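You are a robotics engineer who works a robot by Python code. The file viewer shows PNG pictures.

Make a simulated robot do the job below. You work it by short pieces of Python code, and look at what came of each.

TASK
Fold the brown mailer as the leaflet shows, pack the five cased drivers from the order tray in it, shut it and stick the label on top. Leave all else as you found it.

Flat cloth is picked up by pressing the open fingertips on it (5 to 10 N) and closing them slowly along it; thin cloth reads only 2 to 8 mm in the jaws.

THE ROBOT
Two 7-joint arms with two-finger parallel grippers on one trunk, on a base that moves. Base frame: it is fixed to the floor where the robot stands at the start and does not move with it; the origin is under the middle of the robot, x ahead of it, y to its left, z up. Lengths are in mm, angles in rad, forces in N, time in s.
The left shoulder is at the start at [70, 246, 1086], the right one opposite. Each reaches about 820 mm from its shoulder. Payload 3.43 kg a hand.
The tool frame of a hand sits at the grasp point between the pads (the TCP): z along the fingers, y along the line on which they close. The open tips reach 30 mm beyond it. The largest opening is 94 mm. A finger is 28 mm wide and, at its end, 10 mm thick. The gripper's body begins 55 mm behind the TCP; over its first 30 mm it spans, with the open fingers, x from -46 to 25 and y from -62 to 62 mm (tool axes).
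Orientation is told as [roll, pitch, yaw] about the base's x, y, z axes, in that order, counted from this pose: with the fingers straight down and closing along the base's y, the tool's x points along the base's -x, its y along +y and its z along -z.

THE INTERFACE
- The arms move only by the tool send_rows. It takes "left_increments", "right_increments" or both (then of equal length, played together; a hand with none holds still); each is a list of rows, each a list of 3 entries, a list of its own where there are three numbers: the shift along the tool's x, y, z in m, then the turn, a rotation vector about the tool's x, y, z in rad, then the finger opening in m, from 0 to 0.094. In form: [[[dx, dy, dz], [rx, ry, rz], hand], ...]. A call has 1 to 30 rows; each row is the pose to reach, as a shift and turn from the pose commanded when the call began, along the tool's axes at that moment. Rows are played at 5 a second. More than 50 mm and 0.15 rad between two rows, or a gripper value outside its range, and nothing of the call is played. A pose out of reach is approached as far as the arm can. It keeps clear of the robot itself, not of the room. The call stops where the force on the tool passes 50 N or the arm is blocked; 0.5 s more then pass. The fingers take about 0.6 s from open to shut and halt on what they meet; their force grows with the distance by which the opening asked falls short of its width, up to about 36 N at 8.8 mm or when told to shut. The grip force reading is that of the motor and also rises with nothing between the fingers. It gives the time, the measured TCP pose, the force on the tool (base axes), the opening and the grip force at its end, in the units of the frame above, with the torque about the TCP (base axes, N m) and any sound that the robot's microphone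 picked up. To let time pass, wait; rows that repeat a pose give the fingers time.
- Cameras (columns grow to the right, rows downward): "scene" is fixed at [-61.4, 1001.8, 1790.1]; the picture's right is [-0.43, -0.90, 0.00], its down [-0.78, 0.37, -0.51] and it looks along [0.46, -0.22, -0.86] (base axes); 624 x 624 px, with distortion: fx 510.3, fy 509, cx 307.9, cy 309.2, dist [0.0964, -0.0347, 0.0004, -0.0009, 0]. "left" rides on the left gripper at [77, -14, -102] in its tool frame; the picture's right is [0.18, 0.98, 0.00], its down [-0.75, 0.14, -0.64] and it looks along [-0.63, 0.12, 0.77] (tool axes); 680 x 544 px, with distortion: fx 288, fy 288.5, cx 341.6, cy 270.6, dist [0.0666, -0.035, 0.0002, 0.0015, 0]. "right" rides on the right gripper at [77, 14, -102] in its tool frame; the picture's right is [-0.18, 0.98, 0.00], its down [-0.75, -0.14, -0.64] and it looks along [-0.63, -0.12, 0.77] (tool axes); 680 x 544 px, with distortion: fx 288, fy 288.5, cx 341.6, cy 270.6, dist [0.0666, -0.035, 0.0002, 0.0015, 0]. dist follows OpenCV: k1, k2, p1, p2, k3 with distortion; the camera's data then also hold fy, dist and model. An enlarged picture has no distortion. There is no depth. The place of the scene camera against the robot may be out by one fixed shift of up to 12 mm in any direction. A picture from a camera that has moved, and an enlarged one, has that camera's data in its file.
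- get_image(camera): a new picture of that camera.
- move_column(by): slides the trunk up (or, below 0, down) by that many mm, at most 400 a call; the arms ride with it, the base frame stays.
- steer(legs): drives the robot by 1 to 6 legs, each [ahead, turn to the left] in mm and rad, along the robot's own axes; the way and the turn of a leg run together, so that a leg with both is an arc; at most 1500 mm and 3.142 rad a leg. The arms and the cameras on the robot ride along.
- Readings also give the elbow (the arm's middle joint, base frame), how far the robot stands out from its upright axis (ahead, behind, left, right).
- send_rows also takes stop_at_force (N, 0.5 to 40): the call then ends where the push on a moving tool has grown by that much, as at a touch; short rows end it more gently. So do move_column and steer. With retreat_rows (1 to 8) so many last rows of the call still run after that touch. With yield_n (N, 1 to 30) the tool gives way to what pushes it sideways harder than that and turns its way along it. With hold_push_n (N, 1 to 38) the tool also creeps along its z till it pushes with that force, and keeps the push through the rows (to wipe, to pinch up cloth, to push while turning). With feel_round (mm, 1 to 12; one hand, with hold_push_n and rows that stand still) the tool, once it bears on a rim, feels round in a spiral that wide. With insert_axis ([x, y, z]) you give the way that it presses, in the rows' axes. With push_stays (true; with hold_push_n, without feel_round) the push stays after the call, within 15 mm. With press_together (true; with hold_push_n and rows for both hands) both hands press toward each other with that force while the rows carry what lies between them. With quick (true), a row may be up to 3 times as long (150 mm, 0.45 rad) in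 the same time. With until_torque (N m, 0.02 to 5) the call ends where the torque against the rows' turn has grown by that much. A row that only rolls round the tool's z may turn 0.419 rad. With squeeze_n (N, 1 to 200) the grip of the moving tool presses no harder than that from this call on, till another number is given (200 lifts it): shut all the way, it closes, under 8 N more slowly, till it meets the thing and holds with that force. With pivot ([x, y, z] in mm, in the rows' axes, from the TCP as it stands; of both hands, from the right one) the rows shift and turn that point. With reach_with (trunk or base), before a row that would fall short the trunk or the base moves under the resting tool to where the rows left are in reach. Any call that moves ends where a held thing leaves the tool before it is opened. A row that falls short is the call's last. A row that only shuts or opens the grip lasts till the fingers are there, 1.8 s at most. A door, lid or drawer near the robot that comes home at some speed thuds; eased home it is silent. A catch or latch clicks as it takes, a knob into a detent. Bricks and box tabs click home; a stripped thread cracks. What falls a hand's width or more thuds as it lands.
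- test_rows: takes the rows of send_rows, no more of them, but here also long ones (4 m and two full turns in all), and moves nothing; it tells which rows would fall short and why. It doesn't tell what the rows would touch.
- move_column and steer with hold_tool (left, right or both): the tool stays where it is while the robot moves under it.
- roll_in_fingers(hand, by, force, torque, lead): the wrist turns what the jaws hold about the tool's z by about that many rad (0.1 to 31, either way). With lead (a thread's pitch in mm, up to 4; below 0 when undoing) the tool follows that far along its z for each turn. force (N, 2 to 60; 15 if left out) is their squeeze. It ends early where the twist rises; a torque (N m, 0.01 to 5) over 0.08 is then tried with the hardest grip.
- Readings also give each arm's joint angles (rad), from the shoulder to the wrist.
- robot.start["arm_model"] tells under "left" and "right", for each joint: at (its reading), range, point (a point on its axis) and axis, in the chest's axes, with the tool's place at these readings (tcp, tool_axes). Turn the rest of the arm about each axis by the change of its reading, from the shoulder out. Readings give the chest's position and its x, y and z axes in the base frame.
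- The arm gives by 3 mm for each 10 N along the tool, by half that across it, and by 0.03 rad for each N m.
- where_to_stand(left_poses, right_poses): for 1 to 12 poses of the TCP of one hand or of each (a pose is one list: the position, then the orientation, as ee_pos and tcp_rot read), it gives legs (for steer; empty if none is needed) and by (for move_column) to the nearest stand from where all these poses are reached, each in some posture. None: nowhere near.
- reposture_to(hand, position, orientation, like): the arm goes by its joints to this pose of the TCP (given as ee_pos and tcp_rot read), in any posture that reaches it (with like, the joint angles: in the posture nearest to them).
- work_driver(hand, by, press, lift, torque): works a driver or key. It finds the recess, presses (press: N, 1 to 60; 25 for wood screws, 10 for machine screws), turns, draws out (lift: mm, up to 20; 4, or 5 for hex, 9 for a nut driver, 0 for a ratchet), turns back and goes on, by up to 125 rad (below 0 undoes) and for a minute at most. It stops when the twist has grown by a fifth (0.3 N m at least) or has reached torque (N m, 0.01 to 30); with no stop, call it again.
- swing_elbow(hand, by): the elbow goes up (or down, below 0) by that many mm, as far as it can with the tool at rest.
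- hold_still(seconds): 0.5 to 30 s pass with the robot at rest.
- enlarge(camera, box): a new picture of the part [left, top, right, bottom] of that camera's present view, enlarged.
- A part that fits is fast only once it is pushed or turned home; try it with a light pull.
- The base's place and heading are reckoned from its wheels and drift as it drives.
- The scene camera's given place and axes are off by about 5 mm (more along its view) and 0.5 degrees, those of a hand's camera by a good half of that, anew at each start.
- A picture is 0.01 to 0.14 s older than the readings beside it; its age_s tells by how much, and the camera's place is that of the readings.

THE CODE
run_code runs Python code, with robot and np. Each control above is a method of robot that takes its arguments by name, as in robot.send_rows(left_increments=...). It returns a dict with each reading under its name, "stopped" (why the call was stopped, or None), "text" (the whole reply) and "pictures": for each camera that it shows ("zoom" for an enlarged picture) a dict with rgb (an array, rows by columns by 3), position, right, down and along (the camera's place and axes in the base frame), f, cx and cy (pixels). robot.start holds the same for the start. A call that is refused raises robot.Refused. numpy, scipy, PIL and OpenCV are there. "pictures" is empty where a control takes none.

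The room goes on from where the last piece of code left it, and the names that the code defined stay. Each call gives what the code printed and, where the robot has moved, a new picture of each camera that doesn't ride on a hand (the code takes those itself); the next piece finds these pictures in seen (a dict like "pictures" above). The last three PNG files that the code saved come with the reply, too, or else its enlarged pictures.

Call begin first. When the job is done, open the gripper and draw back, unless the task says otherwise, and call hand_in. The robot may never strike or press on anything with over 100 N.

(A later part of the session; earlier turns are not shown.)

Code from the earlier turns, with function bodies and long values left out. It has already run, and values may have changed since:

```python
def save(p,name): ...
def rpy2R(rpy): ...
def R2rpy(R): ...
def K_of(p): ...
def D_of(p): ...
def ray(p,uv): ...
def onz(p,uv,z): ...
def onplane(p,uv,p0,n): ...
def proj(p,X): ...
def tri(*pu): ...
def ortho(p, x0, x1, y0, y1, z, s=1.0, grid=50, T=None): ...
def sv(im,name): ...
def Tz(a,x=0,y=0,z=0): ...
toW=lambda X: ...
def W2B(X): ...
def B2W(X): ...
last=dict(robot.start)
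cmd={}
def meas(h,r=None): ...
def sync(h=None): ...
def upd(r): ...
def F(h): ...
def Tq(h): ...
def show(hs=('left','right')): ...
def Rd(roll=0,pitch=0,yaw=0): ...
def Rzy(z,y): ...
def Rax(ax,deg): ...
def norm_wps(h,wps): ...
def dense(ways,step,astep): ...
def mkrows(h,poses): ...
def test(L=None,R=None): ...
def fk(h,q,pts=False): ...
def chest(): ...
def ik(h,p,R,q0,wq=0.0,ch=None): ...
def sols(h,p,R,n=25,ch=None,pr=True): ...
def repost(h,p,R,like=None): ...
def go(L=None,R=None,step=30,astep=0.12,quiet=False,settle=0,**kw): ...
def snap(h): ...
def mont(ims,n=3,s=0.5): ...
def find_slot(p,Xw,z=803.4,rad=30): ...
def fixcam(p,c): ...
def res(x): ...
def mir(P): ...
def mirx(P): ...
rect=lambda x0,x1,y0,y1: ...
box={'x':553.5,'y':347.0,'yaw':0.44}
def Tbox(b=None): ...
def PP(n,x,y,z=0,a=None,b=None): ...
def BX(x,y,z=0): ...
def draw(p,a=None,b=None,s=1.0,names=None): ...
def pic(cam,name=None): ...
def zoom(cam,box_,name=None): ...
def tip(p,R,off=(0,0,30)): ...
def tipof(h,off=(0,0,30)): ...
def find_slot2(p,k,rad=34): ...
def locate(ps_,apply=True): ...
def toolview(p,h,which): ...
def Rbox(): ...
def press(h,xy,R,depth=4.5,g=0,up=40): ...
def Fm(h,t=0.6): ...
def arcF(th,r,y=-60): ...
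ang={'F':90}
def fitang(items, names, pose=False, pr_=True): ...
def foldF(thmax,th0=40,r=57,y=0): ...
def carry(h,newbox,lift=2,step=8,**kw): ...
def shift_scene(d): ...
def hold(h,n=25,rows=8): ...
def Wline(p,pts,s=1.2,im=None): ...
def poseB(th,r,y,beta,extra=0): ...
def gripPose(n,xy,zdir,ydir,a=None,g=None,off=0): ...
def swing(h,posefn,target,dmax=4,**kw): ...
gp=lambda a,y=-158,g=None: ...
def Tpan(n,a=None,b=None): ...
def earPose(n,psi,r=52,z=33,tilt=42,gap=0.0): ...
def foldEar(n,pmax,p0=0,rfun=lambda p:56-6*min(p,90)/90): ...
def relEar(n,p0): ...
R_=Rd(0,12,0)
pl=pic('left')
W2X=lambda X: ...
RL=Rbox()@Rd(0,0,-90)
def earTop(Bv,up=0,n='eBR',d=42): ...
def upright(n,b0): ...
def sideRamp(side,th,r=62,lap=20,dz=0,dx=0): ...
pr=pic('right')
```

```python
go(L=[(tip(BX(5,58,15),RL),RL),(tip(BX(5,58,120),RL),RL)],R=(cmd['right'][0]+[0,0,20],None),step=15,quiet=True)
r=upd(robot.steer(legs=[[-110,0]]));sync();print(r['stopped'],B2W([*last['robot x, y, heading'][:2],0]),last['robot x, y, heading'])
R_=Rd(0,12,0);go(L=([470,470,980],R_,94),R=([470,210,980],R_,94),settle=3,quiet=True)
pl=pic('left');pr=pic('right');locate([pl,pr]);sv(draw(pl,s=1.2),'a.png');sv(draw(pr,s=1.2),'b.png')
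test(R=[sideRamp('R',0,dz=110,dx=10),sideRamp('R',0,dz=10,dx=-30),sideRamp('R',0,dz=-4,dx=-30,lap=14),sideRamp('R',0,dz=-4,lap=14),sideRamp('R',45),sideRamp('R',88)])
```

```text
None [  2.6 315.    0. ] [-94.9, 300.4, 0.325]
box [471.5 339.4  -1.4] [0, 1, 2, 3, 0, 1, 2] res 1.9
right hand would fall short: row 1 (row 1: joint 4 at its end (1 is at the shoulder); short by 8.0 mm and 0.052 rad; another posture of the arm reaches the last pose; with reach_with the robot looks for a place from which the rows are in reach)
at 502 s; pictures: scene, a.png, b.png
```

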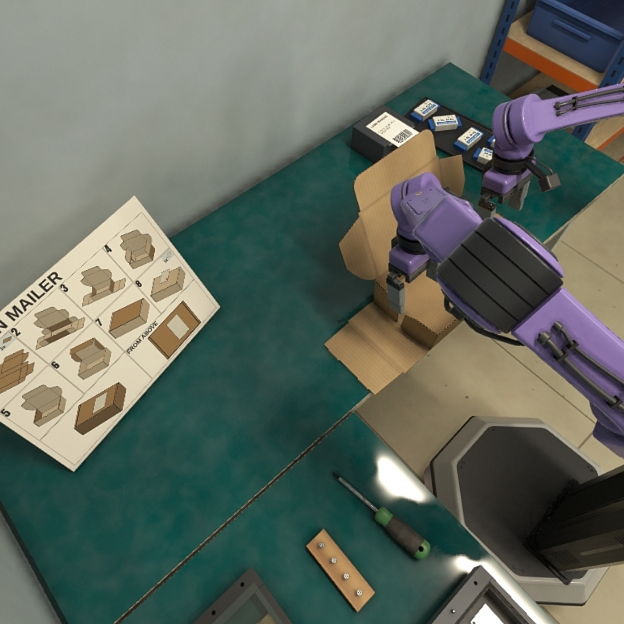

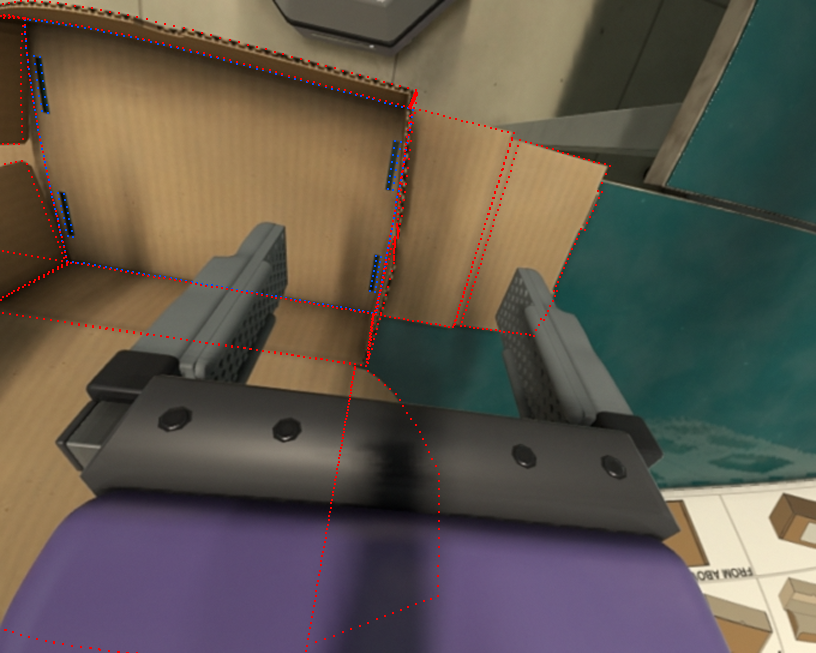

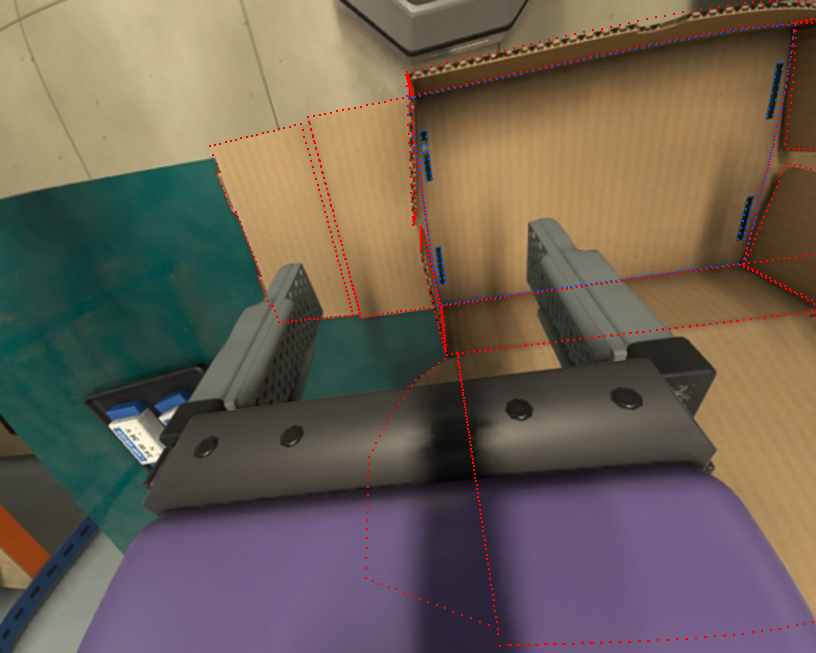

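```python
shift_scene([-1.6,1.3]);ang.update(F=89,B=86)
RL=Rbox()@Rd(0,0,-90)
go(L=(tip(BX(5,58,120),RL),RL,70),R=(tip(BX(-60,-200,100),Rd(0,-15,0)),Rd(0,-15,0),0),quiet=True)
press('left',(5,58),RL,depth=6,g=70,up=60);hold('left',22)
go(R=[sideRamp('R',0,dz=50,dx=-15),sideRamp('R',0,dz=15,dx=-32),sideRamp('R',0,dz=-5,dx=-25,lap=11)],step=15,settle=1)
go(R=[sideRamp('R',0,dz=-5,lap=11)],step=5,settle=1)
go(R=[sideRamp('R',t,lap=11) for t in (0,5,10,15,20)],step=5,settle=1)
ang['SR']=20;pr=pic('right');sv(draw(pr,s=1.2),'a.png');print(F('left'))
```

```text
L p [479.  396.5 833.4] rpy [  0.1   0.1 -91.5] F [-1.5  2.3 15.4] w 70.0 g 0.0 elb [ 354.4  627.1 1236.4]
hold left [-1.3  3.4 22.1] None
R p [335.6 144.3 800.3] rpy [  0.1 -45.1  -1.6] F [-0.3  0.2 -0.7] w 0.0 g 26.9 elb [ 245.9 -141.4 1102.7]
R p [359.9 143.9 800.5] rpy [  0.1 -45.1  -1.6] F [ 0.4 -0.7  0.8] w 0.0 g 27.3 elb [ 253.  -136.5 1113.3]
R p [359.  146.2 826.6] rpy [  0.1 -45.   -1.6] F [-2.4 -1.3 -2.4] w 0.0 g 27.2 elb [ 252.3 -145.9 1124.2]
[-0.6  4.1 20.8]
at 516 s; pictures: scene, a.png
```

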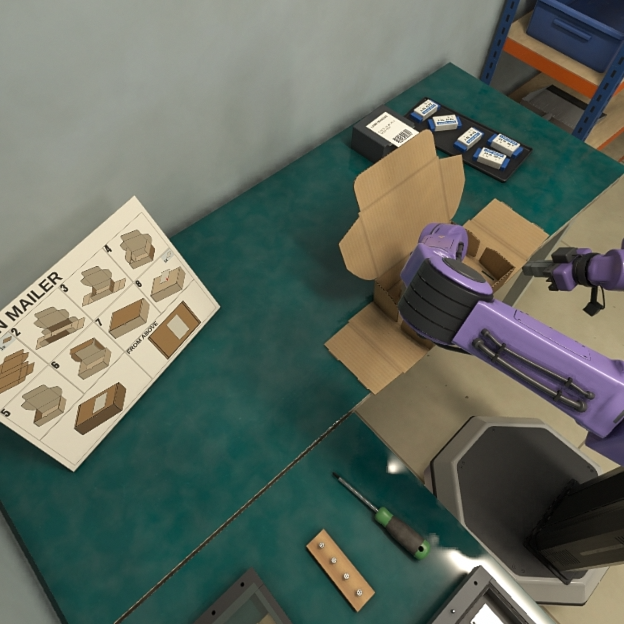

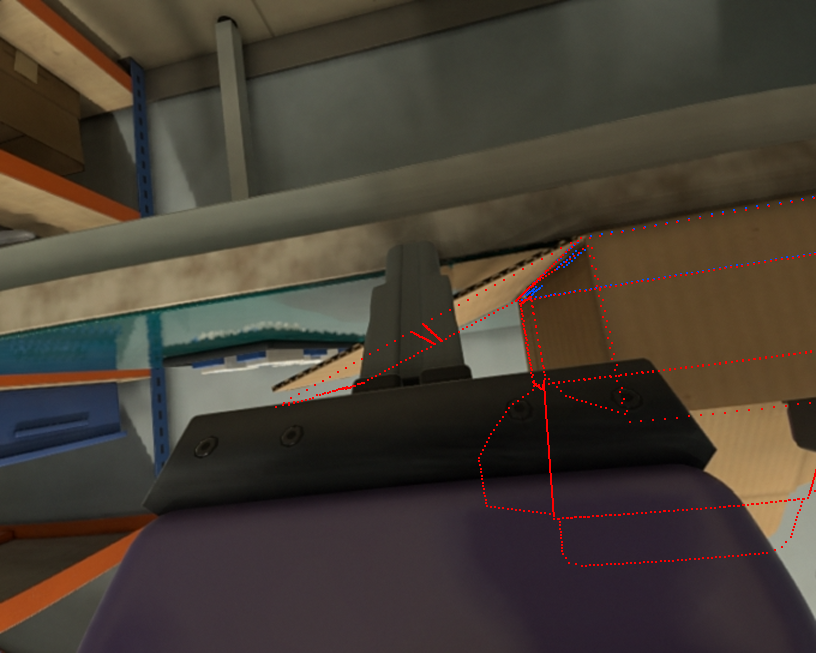

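```python
a=20
for b in (35,50,65,78,88):
    go(R=[sideRamp('R',t,lap=min(20,11+(t-20)*0.4)) for t in np.linspace(a,b,4)[1:]],step=6,quiet=True);a=b;print(b,F('right'),F('left'))
    if np.linalg.norm(F('right'))>9: break
ang['SR']=a;pr=pic('right');sv(draw(pr,s=1.2),'a.png');zs=zoom('scene',[400,140,560,300]);sv(draw(zs,s=1.3),'b.png')
```

```text
35 [-6.5 -5.5 -0.2] [ 0.3  5.5 22.2]
50 [-6.8 -5.7  1.5] [ 0.8  4.5 22. ]
65 [-4.7 -2.8  0.3] [ 0.3  4.8 22.7]
78 [-3.  -1.5  0. ] [-0.4  3.9 22. ]
88 [-0.6 -2.1  1.5] [-0.5  3.9 22.8]
at 522 s; pictures: scene, a.png, b.png
```

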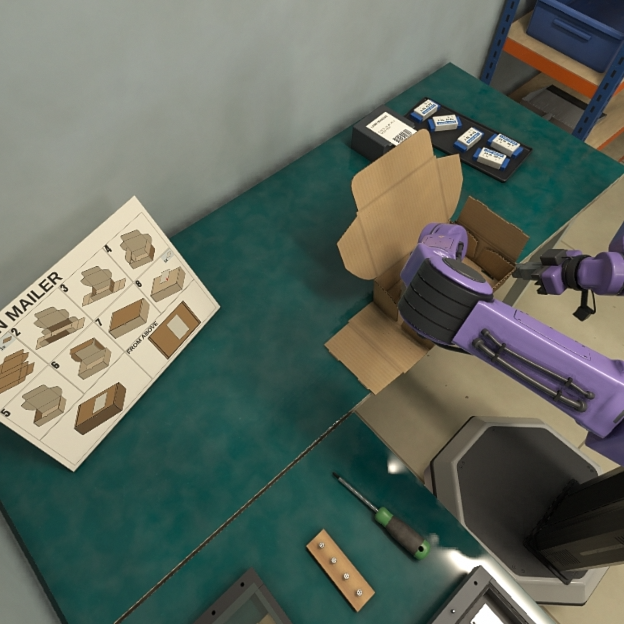

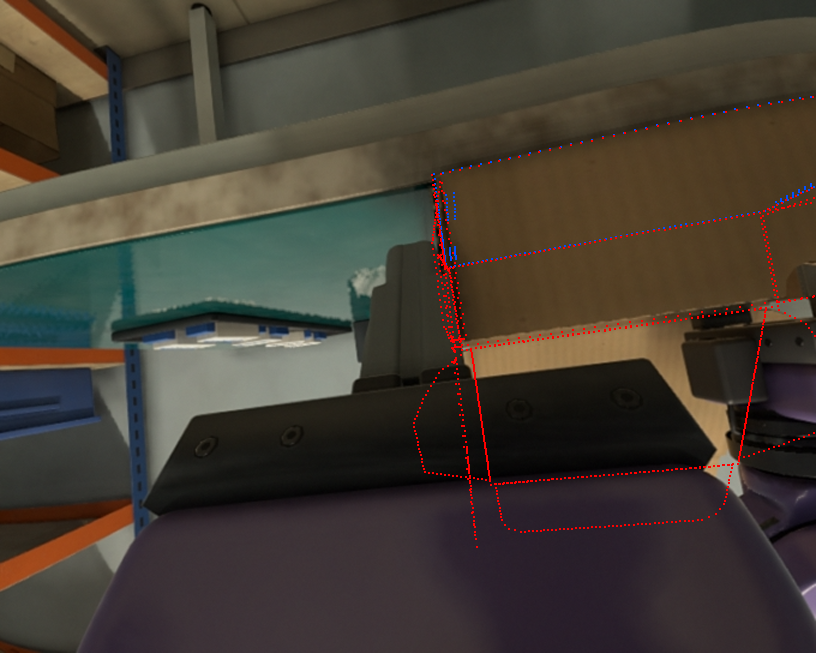

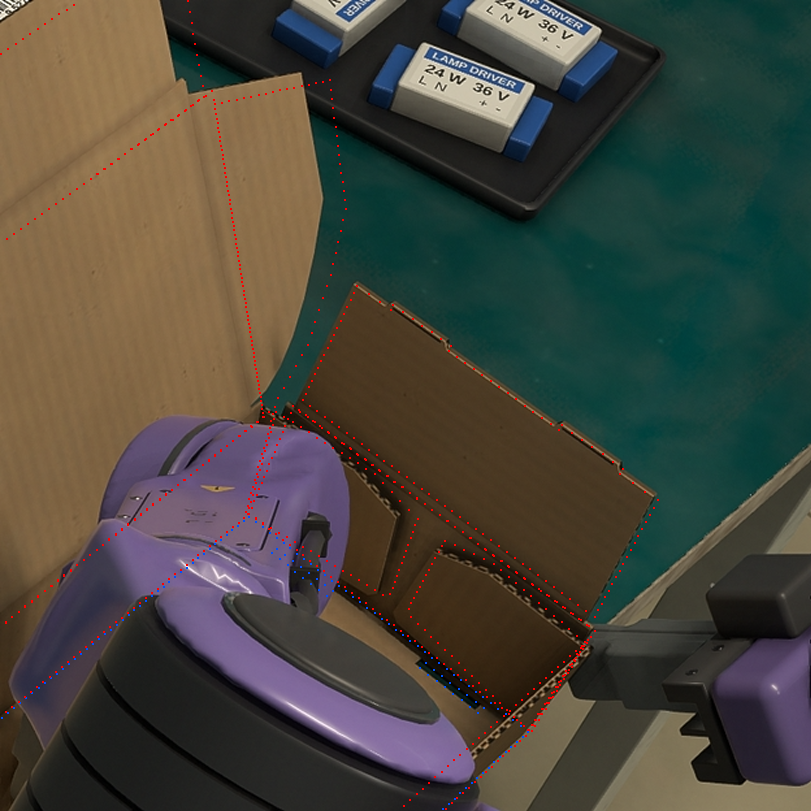

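```python
go(R=[sideRamp('R',t) for t in np.linspace(88,40,7)[1:]]+[sideRamp('R',40,dx=-30),sideRamp('R',40,dx=-30,dz=40)],step=10,quiet=True)
go(R=[(tip(BX(-70,-170,150),Rd(0,-10,0)),Rd(0,-10,0),0),(tip(BX(0,-140,150),Rd(0,0,0)),Rd(0,0,0),0)],quiet=True,settle=1)
ang.update(SR=50,B=80,eBR=87,eFR=87)
pr=pic('right');sv(draw(pr,s=1.2),'a.png');zs=zoom('scene',[400,140,560,300]);sv(draw(zs,s=1.3),'b.png')
```

```text
>> right hand out of reach, approached as far as the arm can: row 1 (row 1: joint 4 at its end (1 is at the shoulder); short by 18.0 mm and 0.087 rad)
at 525 s; pictures: scene, a.png, b.png
```

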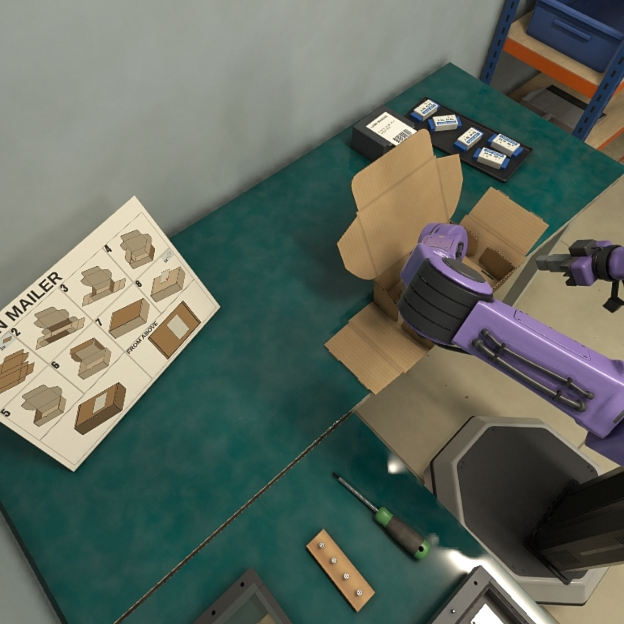

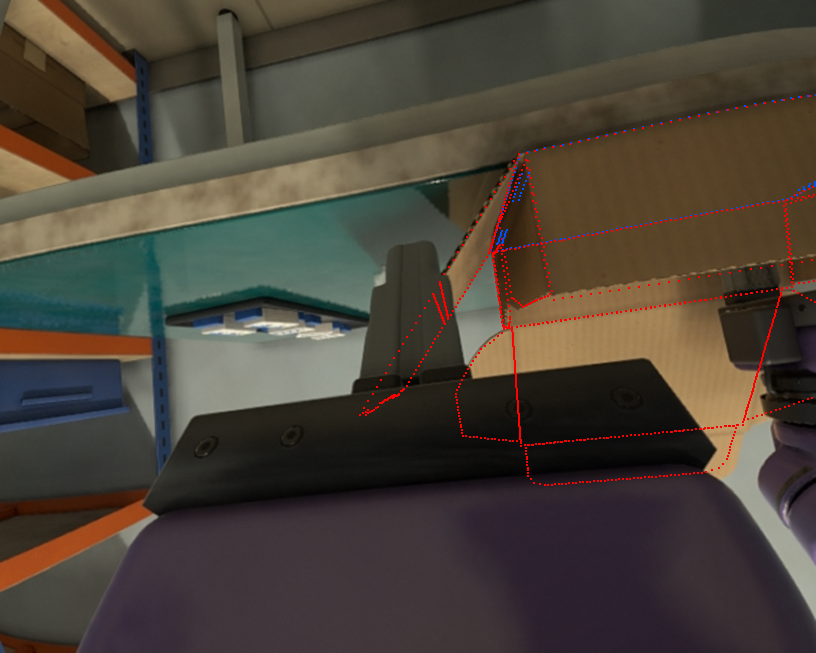

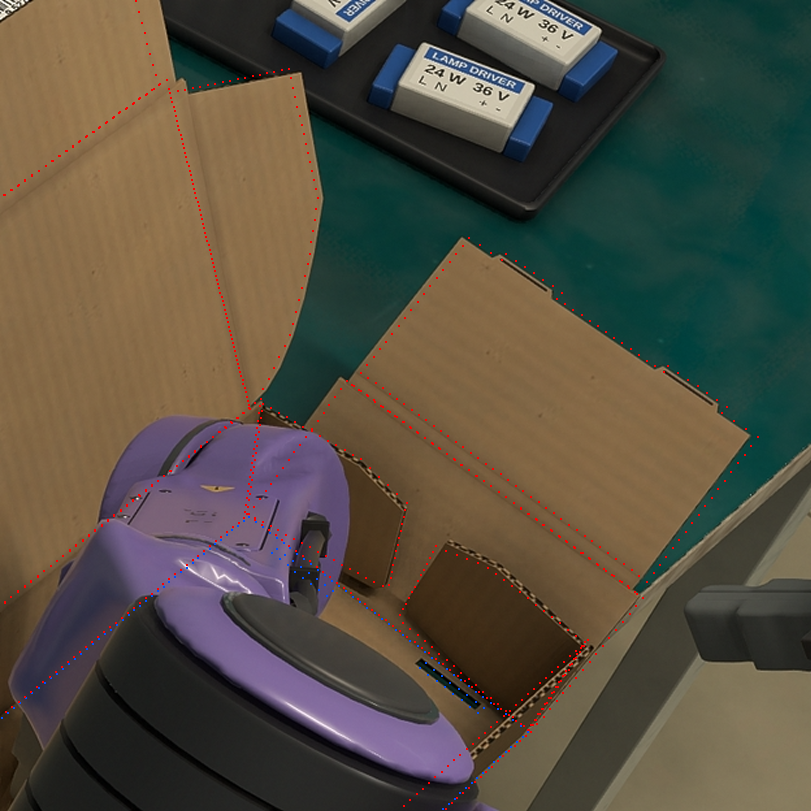

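```python
sync('right');t0=tipof('right');print(W2X(t0));ang['SR']=52
R_=Rd(0,-15,0)
go(R=[(tip(t0+[-8,0,-5],R_),R_,0),(tip(BX(-110,-170,150),Rd(0,-5,0)),Rd(0,-5,0),0),(tip(BX(0,-140,150),Rd(0,0,0)),Rd(0,0,0),0)],step=20)
def earTop(Bv,up=0,n='eBR',d=42):
    s=1 if n[2]=='L' else -1;f=1 if n[1]=='B' else -1;R=Rbox()@Rd(-s*5,0,0)
    return (tip(PP(n,f*(81+69.5),s*(123+d),0,a=dict(ang,**{n[1]:Bv}))+[0,0,up],R),R,0)
upright('eBR',80);ang['B']=86
go(R=(tip(BX(10,-140,160),Rd(0,0,0)),Rd(0,0,0),94),settle=2,quiet=True)
pr=pic('right');locate([pr]);sv(draw(pr,s=1.2),'a.png')
def rollPose(side,th,phi,rho=52,tilt=0,gap=0,x=0,strip=None):
    s=1 if side=='L' else -1
    st=min(phi,90) if strip is None else strip
    a=dict(ang,**{'S'+side:th,'t'+side:st,'I'+side:phi-st})
    R=Rbox()@Rax([1,0,0],-s*tilt)@Rd(0,0,-s*90)
    T=Tpan('I'+side,a);nin=T[:3,2];C=PP('I'+side,x,s*(207.5+rho),-1.1-gap,a=a)
    cs=[np.array([sx*14,0,30.]) for sx in(-1,1)];e=np.array([0,0,30.])
    h=max((c-e)@R.T@nin for c in cs)
    return (C-h*nin-R@e,R,0)
path=[(52,0,45,75),(70,0,46,70),(90,0,48,65),(90,30,48,50),(90,60,48,28),(90,90,48,0),(90,120,48,-12),(90,150,50,-14),(90,175,52,-10)]
for q in path: p,R,_=rollPose('R',*q);print(q,W2X(p+R[:,2]*30))
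test(R=[rollPose('R',52,0,110,45,gap=-20)]+[rollPose('R',*q) for q in path])
```

```text
[-107.  -183.5   57. ]
R p [467.8 200.7 982.6] rpy [-0.2  0.2  0. ] F [-0.6  0.8  0.8] w 0.0 g 26.9 elb [ 314.4  -94.3 1224.5]
83 [ 1.1 -0.4  1.1] | 87.0 [-0.4 -0.3 -0.1] | 91 [ 1.6 -0.1  0.7] | 94 [0.6 2.2 3.2] | 96 [2.6 2.8 5.8] | 
box [472.6 338.8  -1.3] [0, 1] res 0.1
(52, 0, 45, 75) [  -0.  -214.2   92.4]
(70, 0, 46, 70) [   0.  -179.8  116.9]
(90, 0, 48, 65) [   0.  -133.8  130.3]
(90, 30, 48, 50) [   0.  -102.5  125.2]
(90, 60, 48, 28) [ -0.  -80.  105.1]
(90, 90, 48, 0) [  0.  -71.5  77.7]
(90, 120, 48, -12) [  0.  -74.8  57.2]
(90, 150, 50, -14) [  0.  -84.1  38.5]
(90, 175, 52, -10) [  0.  -99.6  25.3]
every row is in reach
at 542 s; pictures: scene, a.png
```

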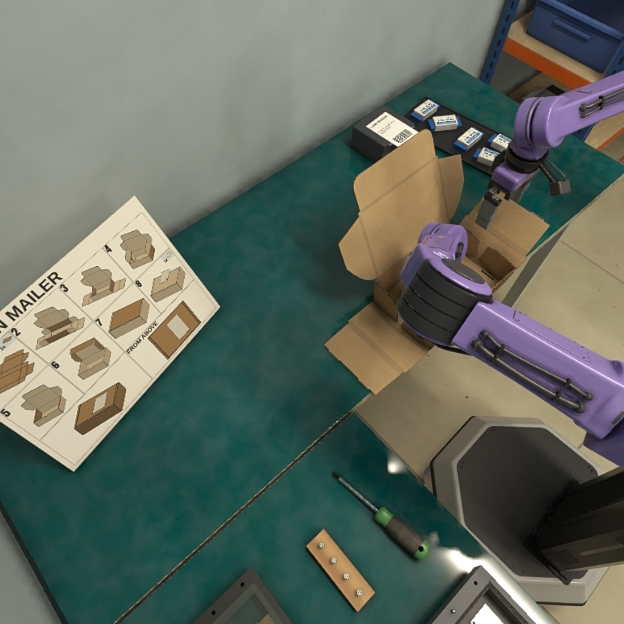

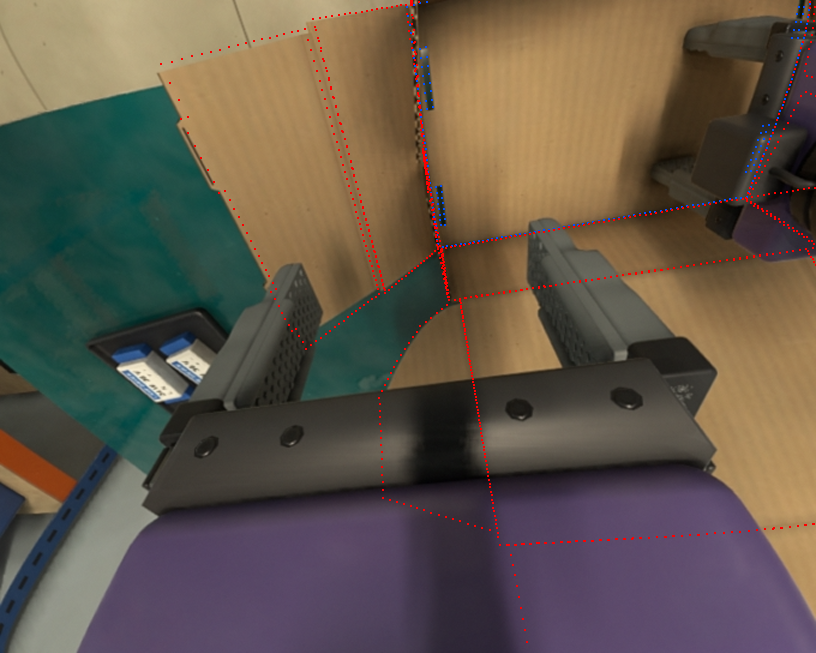

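```python
def rollPose(side,th,phi,rho=50,tilt=0,gap=0,x=0,corner=None):
    s=1 if side=='L' else -1
    st=min(phi*0.6,90) if phi<150 else 90
    a=dict(ang,**{'S'+side:th,'t'+side:st,'I'+side:phi-st})
    R=Rbox()@Rax([1,0,0],-s*tilt)@Rd(0,0,-s*90)
    T=Tpan('I'+side,a);nin=T[:3,2];C=PP('I'+side,x,s*(207.5+rho),-1.1-gap,a=a)
    if corner: return (C-R@np.array([14,0,30.]),R,0)
    cs=[np.array([sx*14,0,30.]) for sx in(-1,1)];e=np.array([0,0,30.])
    h=max((c-e)@R.T@nin for c in cs)
    return (C-h*nin-R@e,R,0)
def setside(side,th,phi):
    st=min(phi*0.6,90) if phi<150 else 90
    ang.update({'S'+side:th,'t'+side:st,'I'+side:phi-st})
def rollRun(side,qs,n=4,lim=12,corner=None):
    h='left' if side=='L' else 'right';o='right' if side=='L' else 'left'
    for q0,q1 in zip(qs[:-1],qs[1:]):
        go(**{side:[rollPose(side,*(np.array(q0)+(np.array(q1)-np.array(q0))*t),corner=corner) for t in np.linspace(0,1,n+1)[1:]]},step=6,astep=0.06,quiet=True)
        setside(side,q1[0],q1[1]);print(q1,F(h),F(o))
        if np.linalg.norm(F(h))>lim: print('HIGH');return False
    return True
def rollStart(side):
    s=1 if side=='L' else -1
    R1=Rbox()@Rax([1,0,0],-s*30)@Rd(0,0,-s*90);R2=rollPose(side,52,0,50,68)[1]
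    go(**{side:[(tip(BX(0,s*265,165),R1),R1,0),(tip(BX(0,s*265,110),R2),R2,0),rollPose(side,52,0,46,68,gap=14)]},step=20,settle=1)
rollStart('R')
rollRun('R',[(50,0,46,68),(65,5,48,68),(80,10,50,66),(90,20,50,62),(90,45,50,45),(90,70,50,20),(90,90,50,0)])
zs=zoom('scene',[400,140,560,300]);sv(draw(zs,s=1.3),'a.png');pr=pic('right');sv(draw(pr,s=1.2),'b.png');pl=pic('left');sv(draw(pl,s=1.2),'c.png')
```

```text
R p [468.6  85.5 897.4] rpy [  0.4 -68.1  88.5] F [-0.8  1.   0.8] w 0.0 g 25.7 elb [ 191.3 -185.8 1133.2]
(65, 5, 48, 68) [-0.2  0.5 -0.7] [-0.2  3.  21.4]
(80, 10, 50, 66) [-0.6 -0.3 -0.7] [ 0.1  2.7 20.7]
(90, 20, 50, 62) [-0.2 -1.3 -0.1] [ 0.9  2.8 20.9]
(90, 45, 50, 45) [ 1.4 -0.9  1.8] [ 0.3  3.5 22. ]
(90, 70, 50, 20) [-0.2  0.1  1.9] [ 0.3  1.7 23.5]
(90, 90, 50, 0) [-1.2  0.5  0.6] [ 0.6  1.9 22.5]
at 560 s; pictures: scene, a.png, b.png, c.png
```

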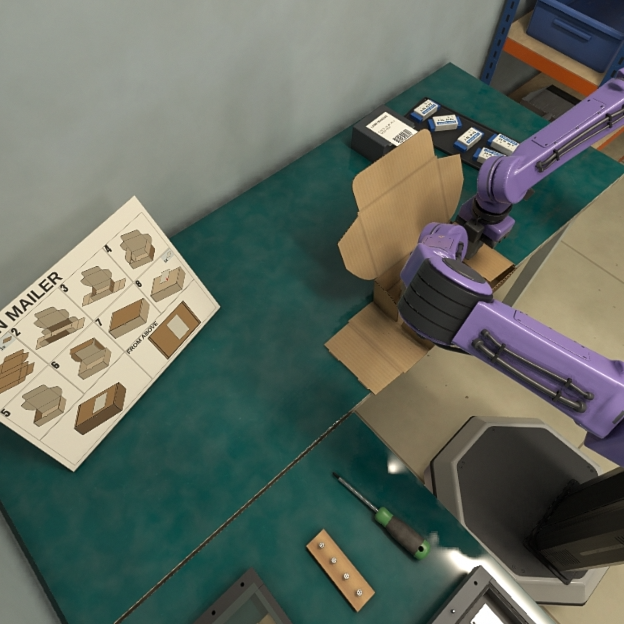

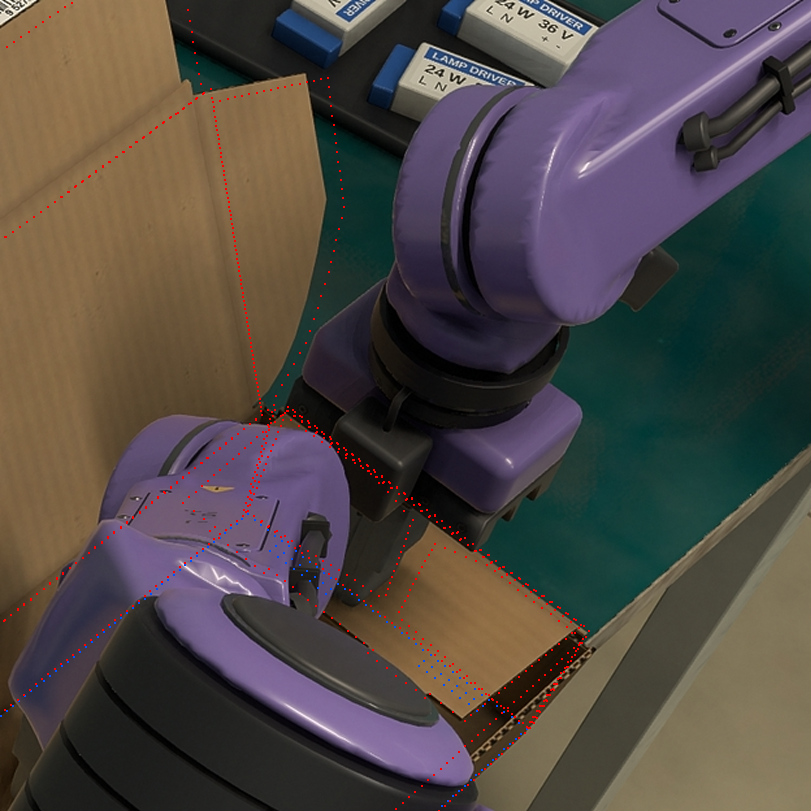

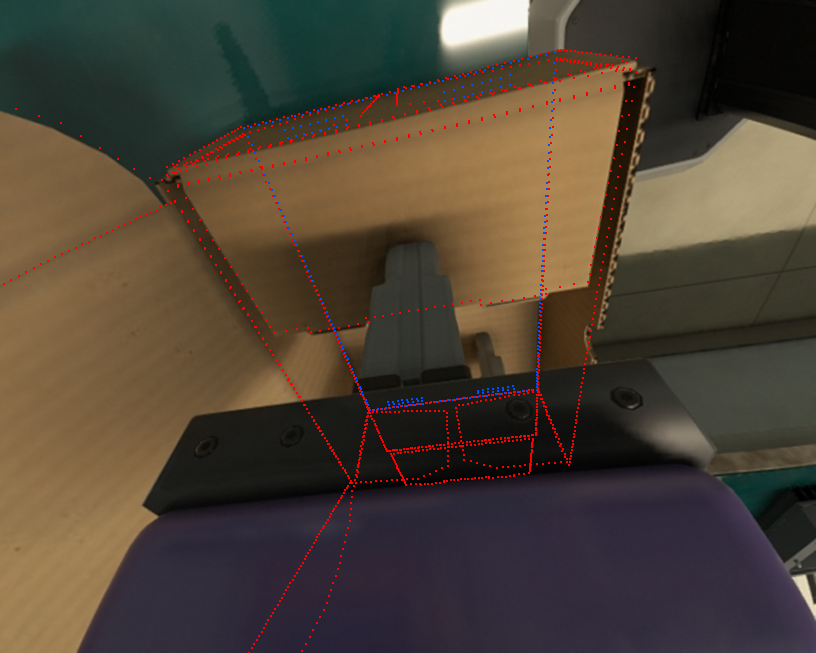

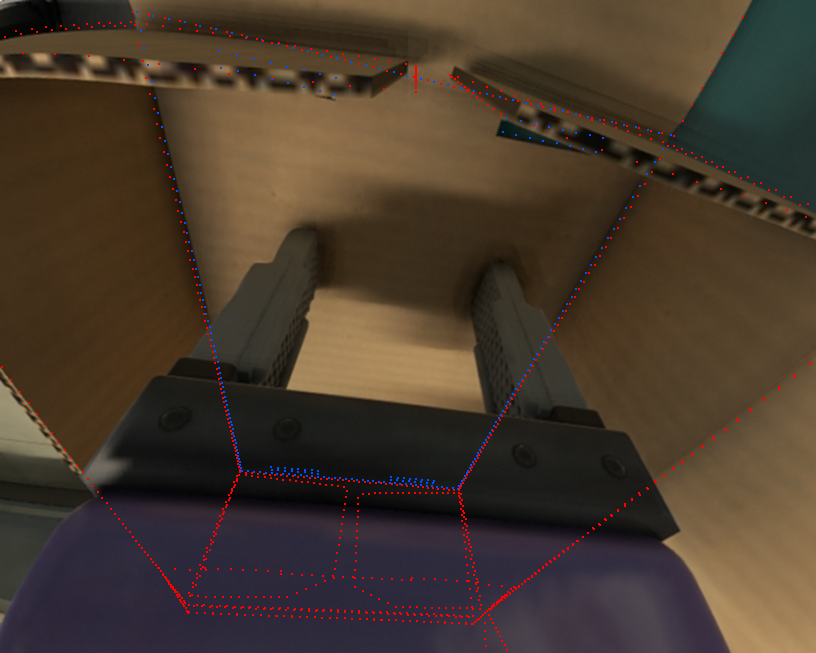

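```python
ok=rollRun('R',[(90,90,36,0),(90,110,40,-2),(90,130,45,-3),(90,150,50,-4),(90,162,52,-4)],corner=True)
pr=pic('right');sv(draw(pr,s=1.2),'a.png');zs=zoom('scene',[440,200,540,300]);sv(draw(zs,s=1.3),'b.png')
```

```text
(90, 110, 40, -2) [ 0.5 -1.6  3. ] [ 1.1  3.5 23.8]
(90, 130, 45, -3) [ 0.8 -0.6  3.2] [ 0.2  1.3 21.8]
(90, 150, 50, -4) [-1.6  2.4  2.1] [ 0.4  0.8 22.9]
(90, 162, 52, -4) [0.3 2.6 1.1] [ 1.2  2.2 22. ]
at 565 s; pictures: scene, a.png, b.png
```

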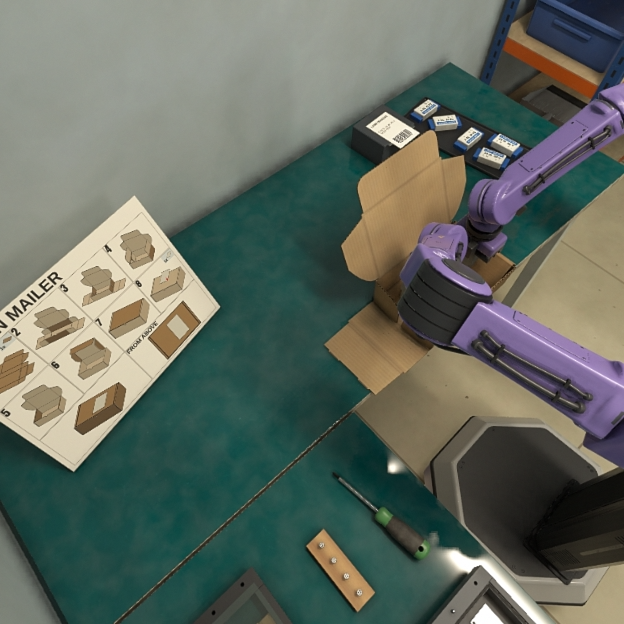

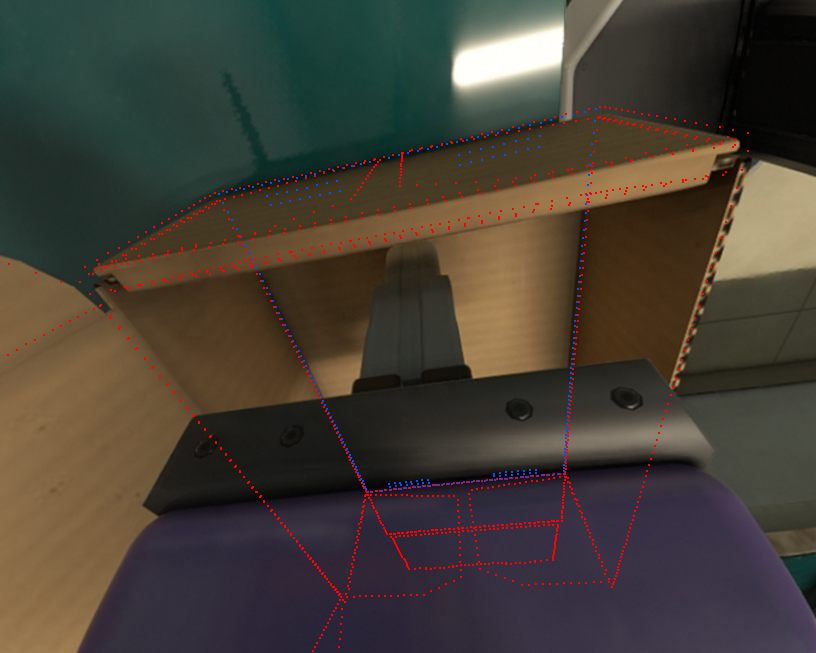

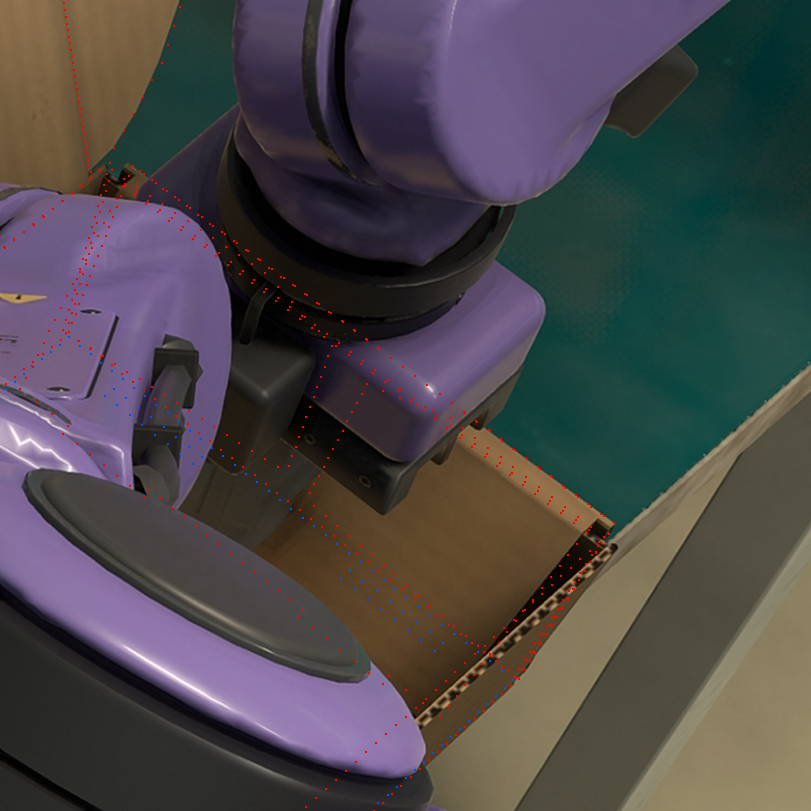

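```python
def pushHome(side,lim=14):
    h='left' if side=='L' else 'right'
    for phi in (166,170,173,176,178,180,182,184,186,188):
        r=go(**{side:rollPose(side,90,phi,53,-4,corner=True)},step=3,quiet=True,settle=1)
        print(phi,W2X(tipof(h,(14,0,30))),F(h),[k for k in r if k not in robot.start and 'joints allow' not in k])
        if np.linalg.norm(F(h))>lim: break
    return r
r=pushHome('R');print(r['text'][-300:])
setside('R',90,180);pr=pic('right');sv(draw(pr,s=1.2),'a.png')
```

```text
166 [  -1.2 -103.2   24. ] [0.1 3.6 2.1] ['left_still pressing with', 'stops so far']
170 [  -1.2 -103.6   24.1] [-0.7 10.8  3.6] ['left_still pressing with', 'stops so far']
173 [  -2.3 -103.7   26. ] [-0.4 15.4  3.2] ['left_still pressing with', 'stops so far']
142]
trunk travel left (down, up): [-790.0, 50.0]
robot x, y, heading: [-94.8, 300.4, 0.325]
stands out: [529.0, 272.0, 382.0, 399.0]
chest position: [-98.3, 303.9, 1204.3]
chest axes: [[0.9465, 0.3227, 0.0021], [-0.3227, 0.9465, -0.0017], [-0.0025, 0.0009, 1.0]]
stops so far: 1, the hardest at 65 N
at 567 s; pictures: scene, a.png
```

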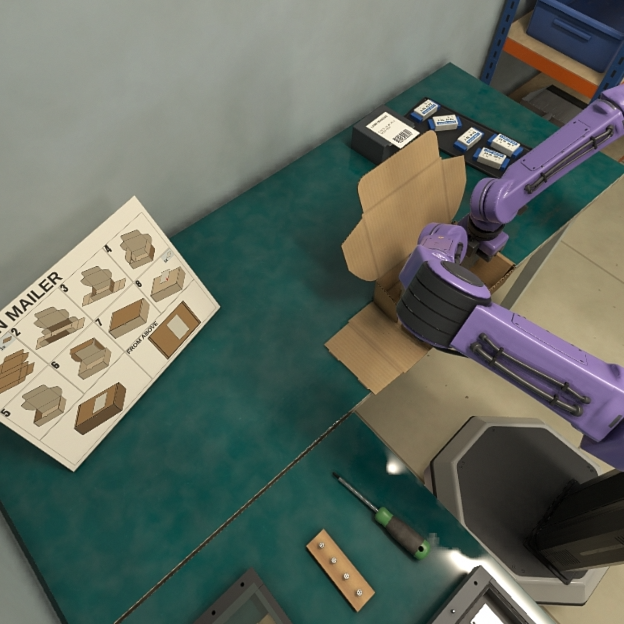

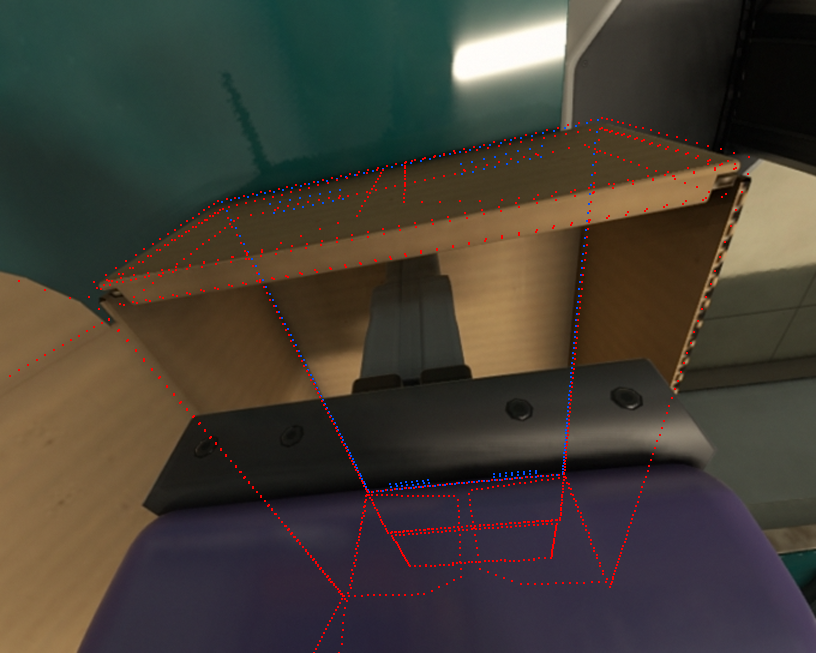

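```python
go(R=rollPose('R',90,166,53,-4,corner=True),step=3,settle=1)
setside('R',90,166)
print(last['left_still pressing with'])
r=upd(robot.swing_elbow(hand='left',by=-110));print(r['stopped']);show()
c=proj(pic('scene'),W2B(BX(-30,-105,10)))[0]
zs=zoom('scene',[c[0]-28,c[1]-28,c[0]+28,c[1]+28]);sv(np.hstack([zs['rgb'],draw(zs)]),'a.png')
```

```text
R p [470.1 251.5 855.3] rpy [ 0.1  3.8 88.5] F [0.3 4.6 1.4] w 0.0 g 25.7 elb [ 359.1   -2.5 1217.4]
22
None
L p [478.8 397.3 833.9] rpy [  0.1  -0.1 -91.5] F [ 0.7  1.9 21.5] w 70.0 g 0.0 elb [ 323.   675.8 1124. ]
R p [470.5 251.6 855.1] rpy [ 0.1  4.1 88.5] F [0.1 5.3 1.3] w 0.0 g 25.2 elb [ 358.2    0.2 1222.6]
at 570 s; pictures: scene, a.png
```

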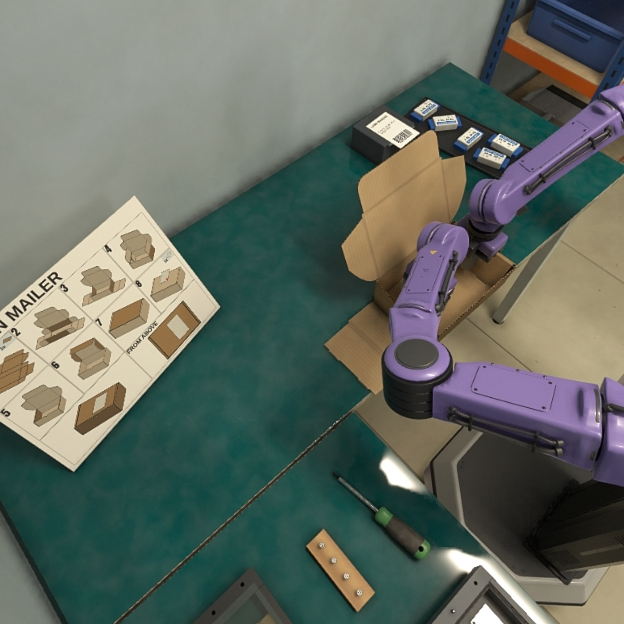

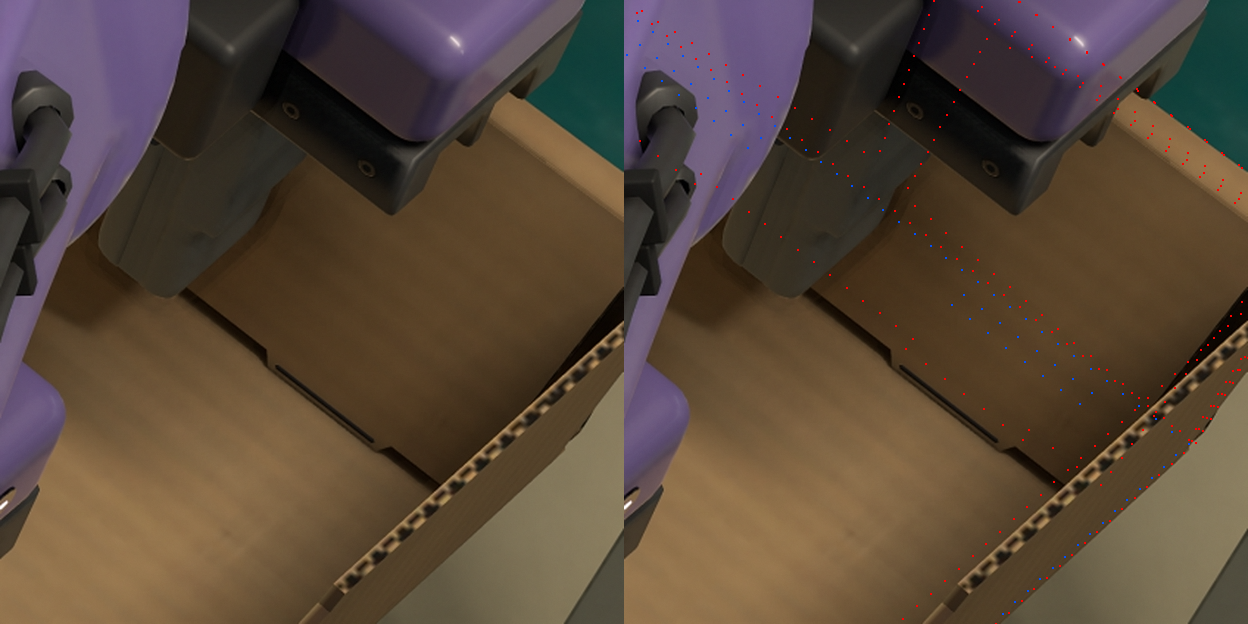

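```python
def pushUp(side,steps,lim=26):
    h='left' if side=='L' else 'right';s=1 if side=='L' else -1
    for dy,dz in steps:
        r=go(**{side:(cmd[h][0]+Rbox()@np.array([0,s*dy,dz]),None)},step=3,quiet=True,settle=1)
        print(W2X(tipof(h,(14,0,30))),F(h),F('left' if side=='R' else 'right'))
        if np.linalg.norm(F(h))>lim: break
    return r
r=pushUp('R',[(2,1)]+[(2,2)]*6)
zs=zoom('scene',[c[0]-28,c[1]-28,c[0]+28,c[1]+28]);sv(np.hstack([zs['rgb'],draw(zs)]),'a.png')
```

```text
[  -0.6 -104.4   26.3] [0.1 5.3 1.7] [ 2.1  0.9 20.9]
[  -1.1 -103.8   28.8] [0.  9.5 2.4] [ 1.9  0.6 21. ]
[  -0.4 -105.4   31.6] [-0.1 10.9  3.7] [ 1.3  0.4 20.6]
[  -1.8 -106.3   33.1] [-0.1 12.3  4.2] [ 2.1 -1.4 21.2]
[  -0.7 -106.3   35.7] [ 0.1 13.2  4.4] [ 2.6 -0.5 20.5]
[  -0.5 -107.6   38. ] [ 0.7 16.4  3.6] [ 2.8 -2.1 21.3]
[  -1.4 -107.8   41.4] [ 1.1 19.6  5.7] [ 2.5 -2.3 21.2]
at 574 s; pictures: scene, a.png
```

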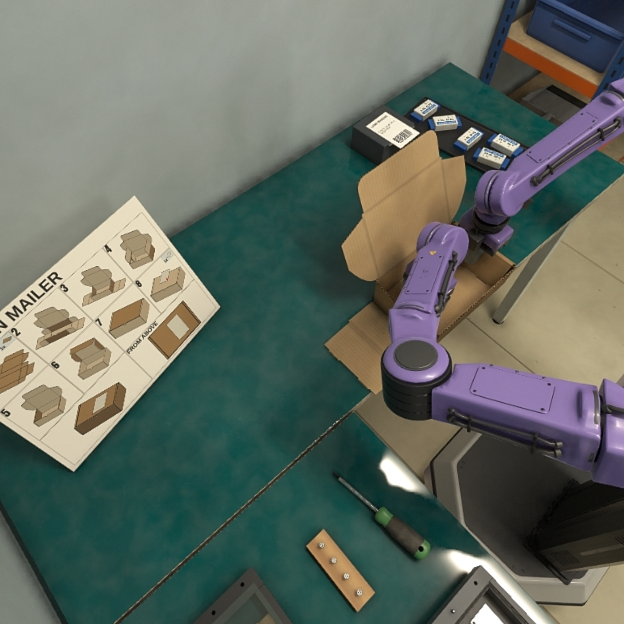

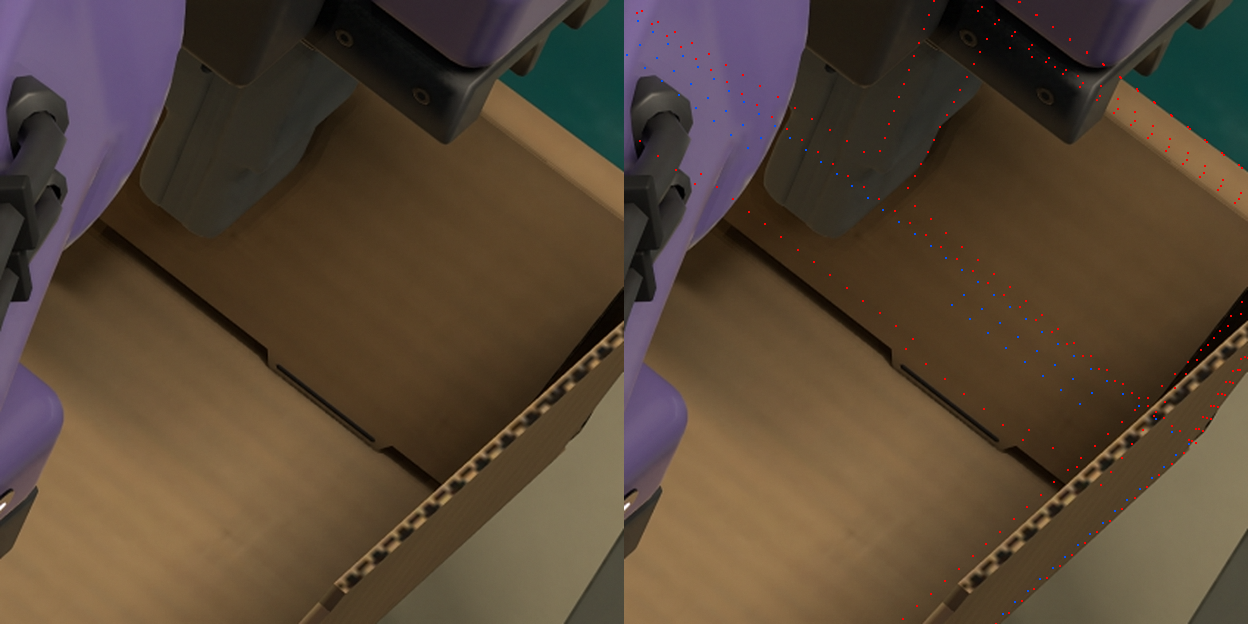

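```python
for uv in ((272,366),(378,450)): print(W2X(B2W(onz(zs,uv,803.7))))
go(R=(cmd['right'][0]+Rbox()@np.array([0,9,0]),None),step=3,settle=1)
pr=pic('right')
c1=proj(pr,W2B(BX(-79,-122,73)))[0];c2=proj(pr,W2B(BX(79,-122,73)))[0]
za=zoom('right',[c1[0]-55,c1[1]-45,c1[0]+55,c1[1]+45]);zb=zoom('right',[c2[0]-55,c2[1]-45,c2[0]+55,c2[1]+45])
sv(np.hstack([za['rgb'],zb['rgb']]),'a.png')
c3=proj(pic('scene'),W2B(BX(-79,-122,70)))[0];zc=zoom('scene',[c3[0]-15,c3[1]-15,c3[0]+15,c3[1]+15]);sv(np.hstack([zc['rgb'],draw(zc)]),'b.png')
```

```text
[-29.2 -95.7   1.1]
[-56.7 -95.5   1.1]
R p [468.4 246.3 870.3] rpy [ 0.1  3.9 88.5] F [0.2 5.1 1.7] w 0.0 g 25.2 elb [ 358.9   -5.3 1228.9]
at 575 s; pictures: scene, a.png, b.png
```

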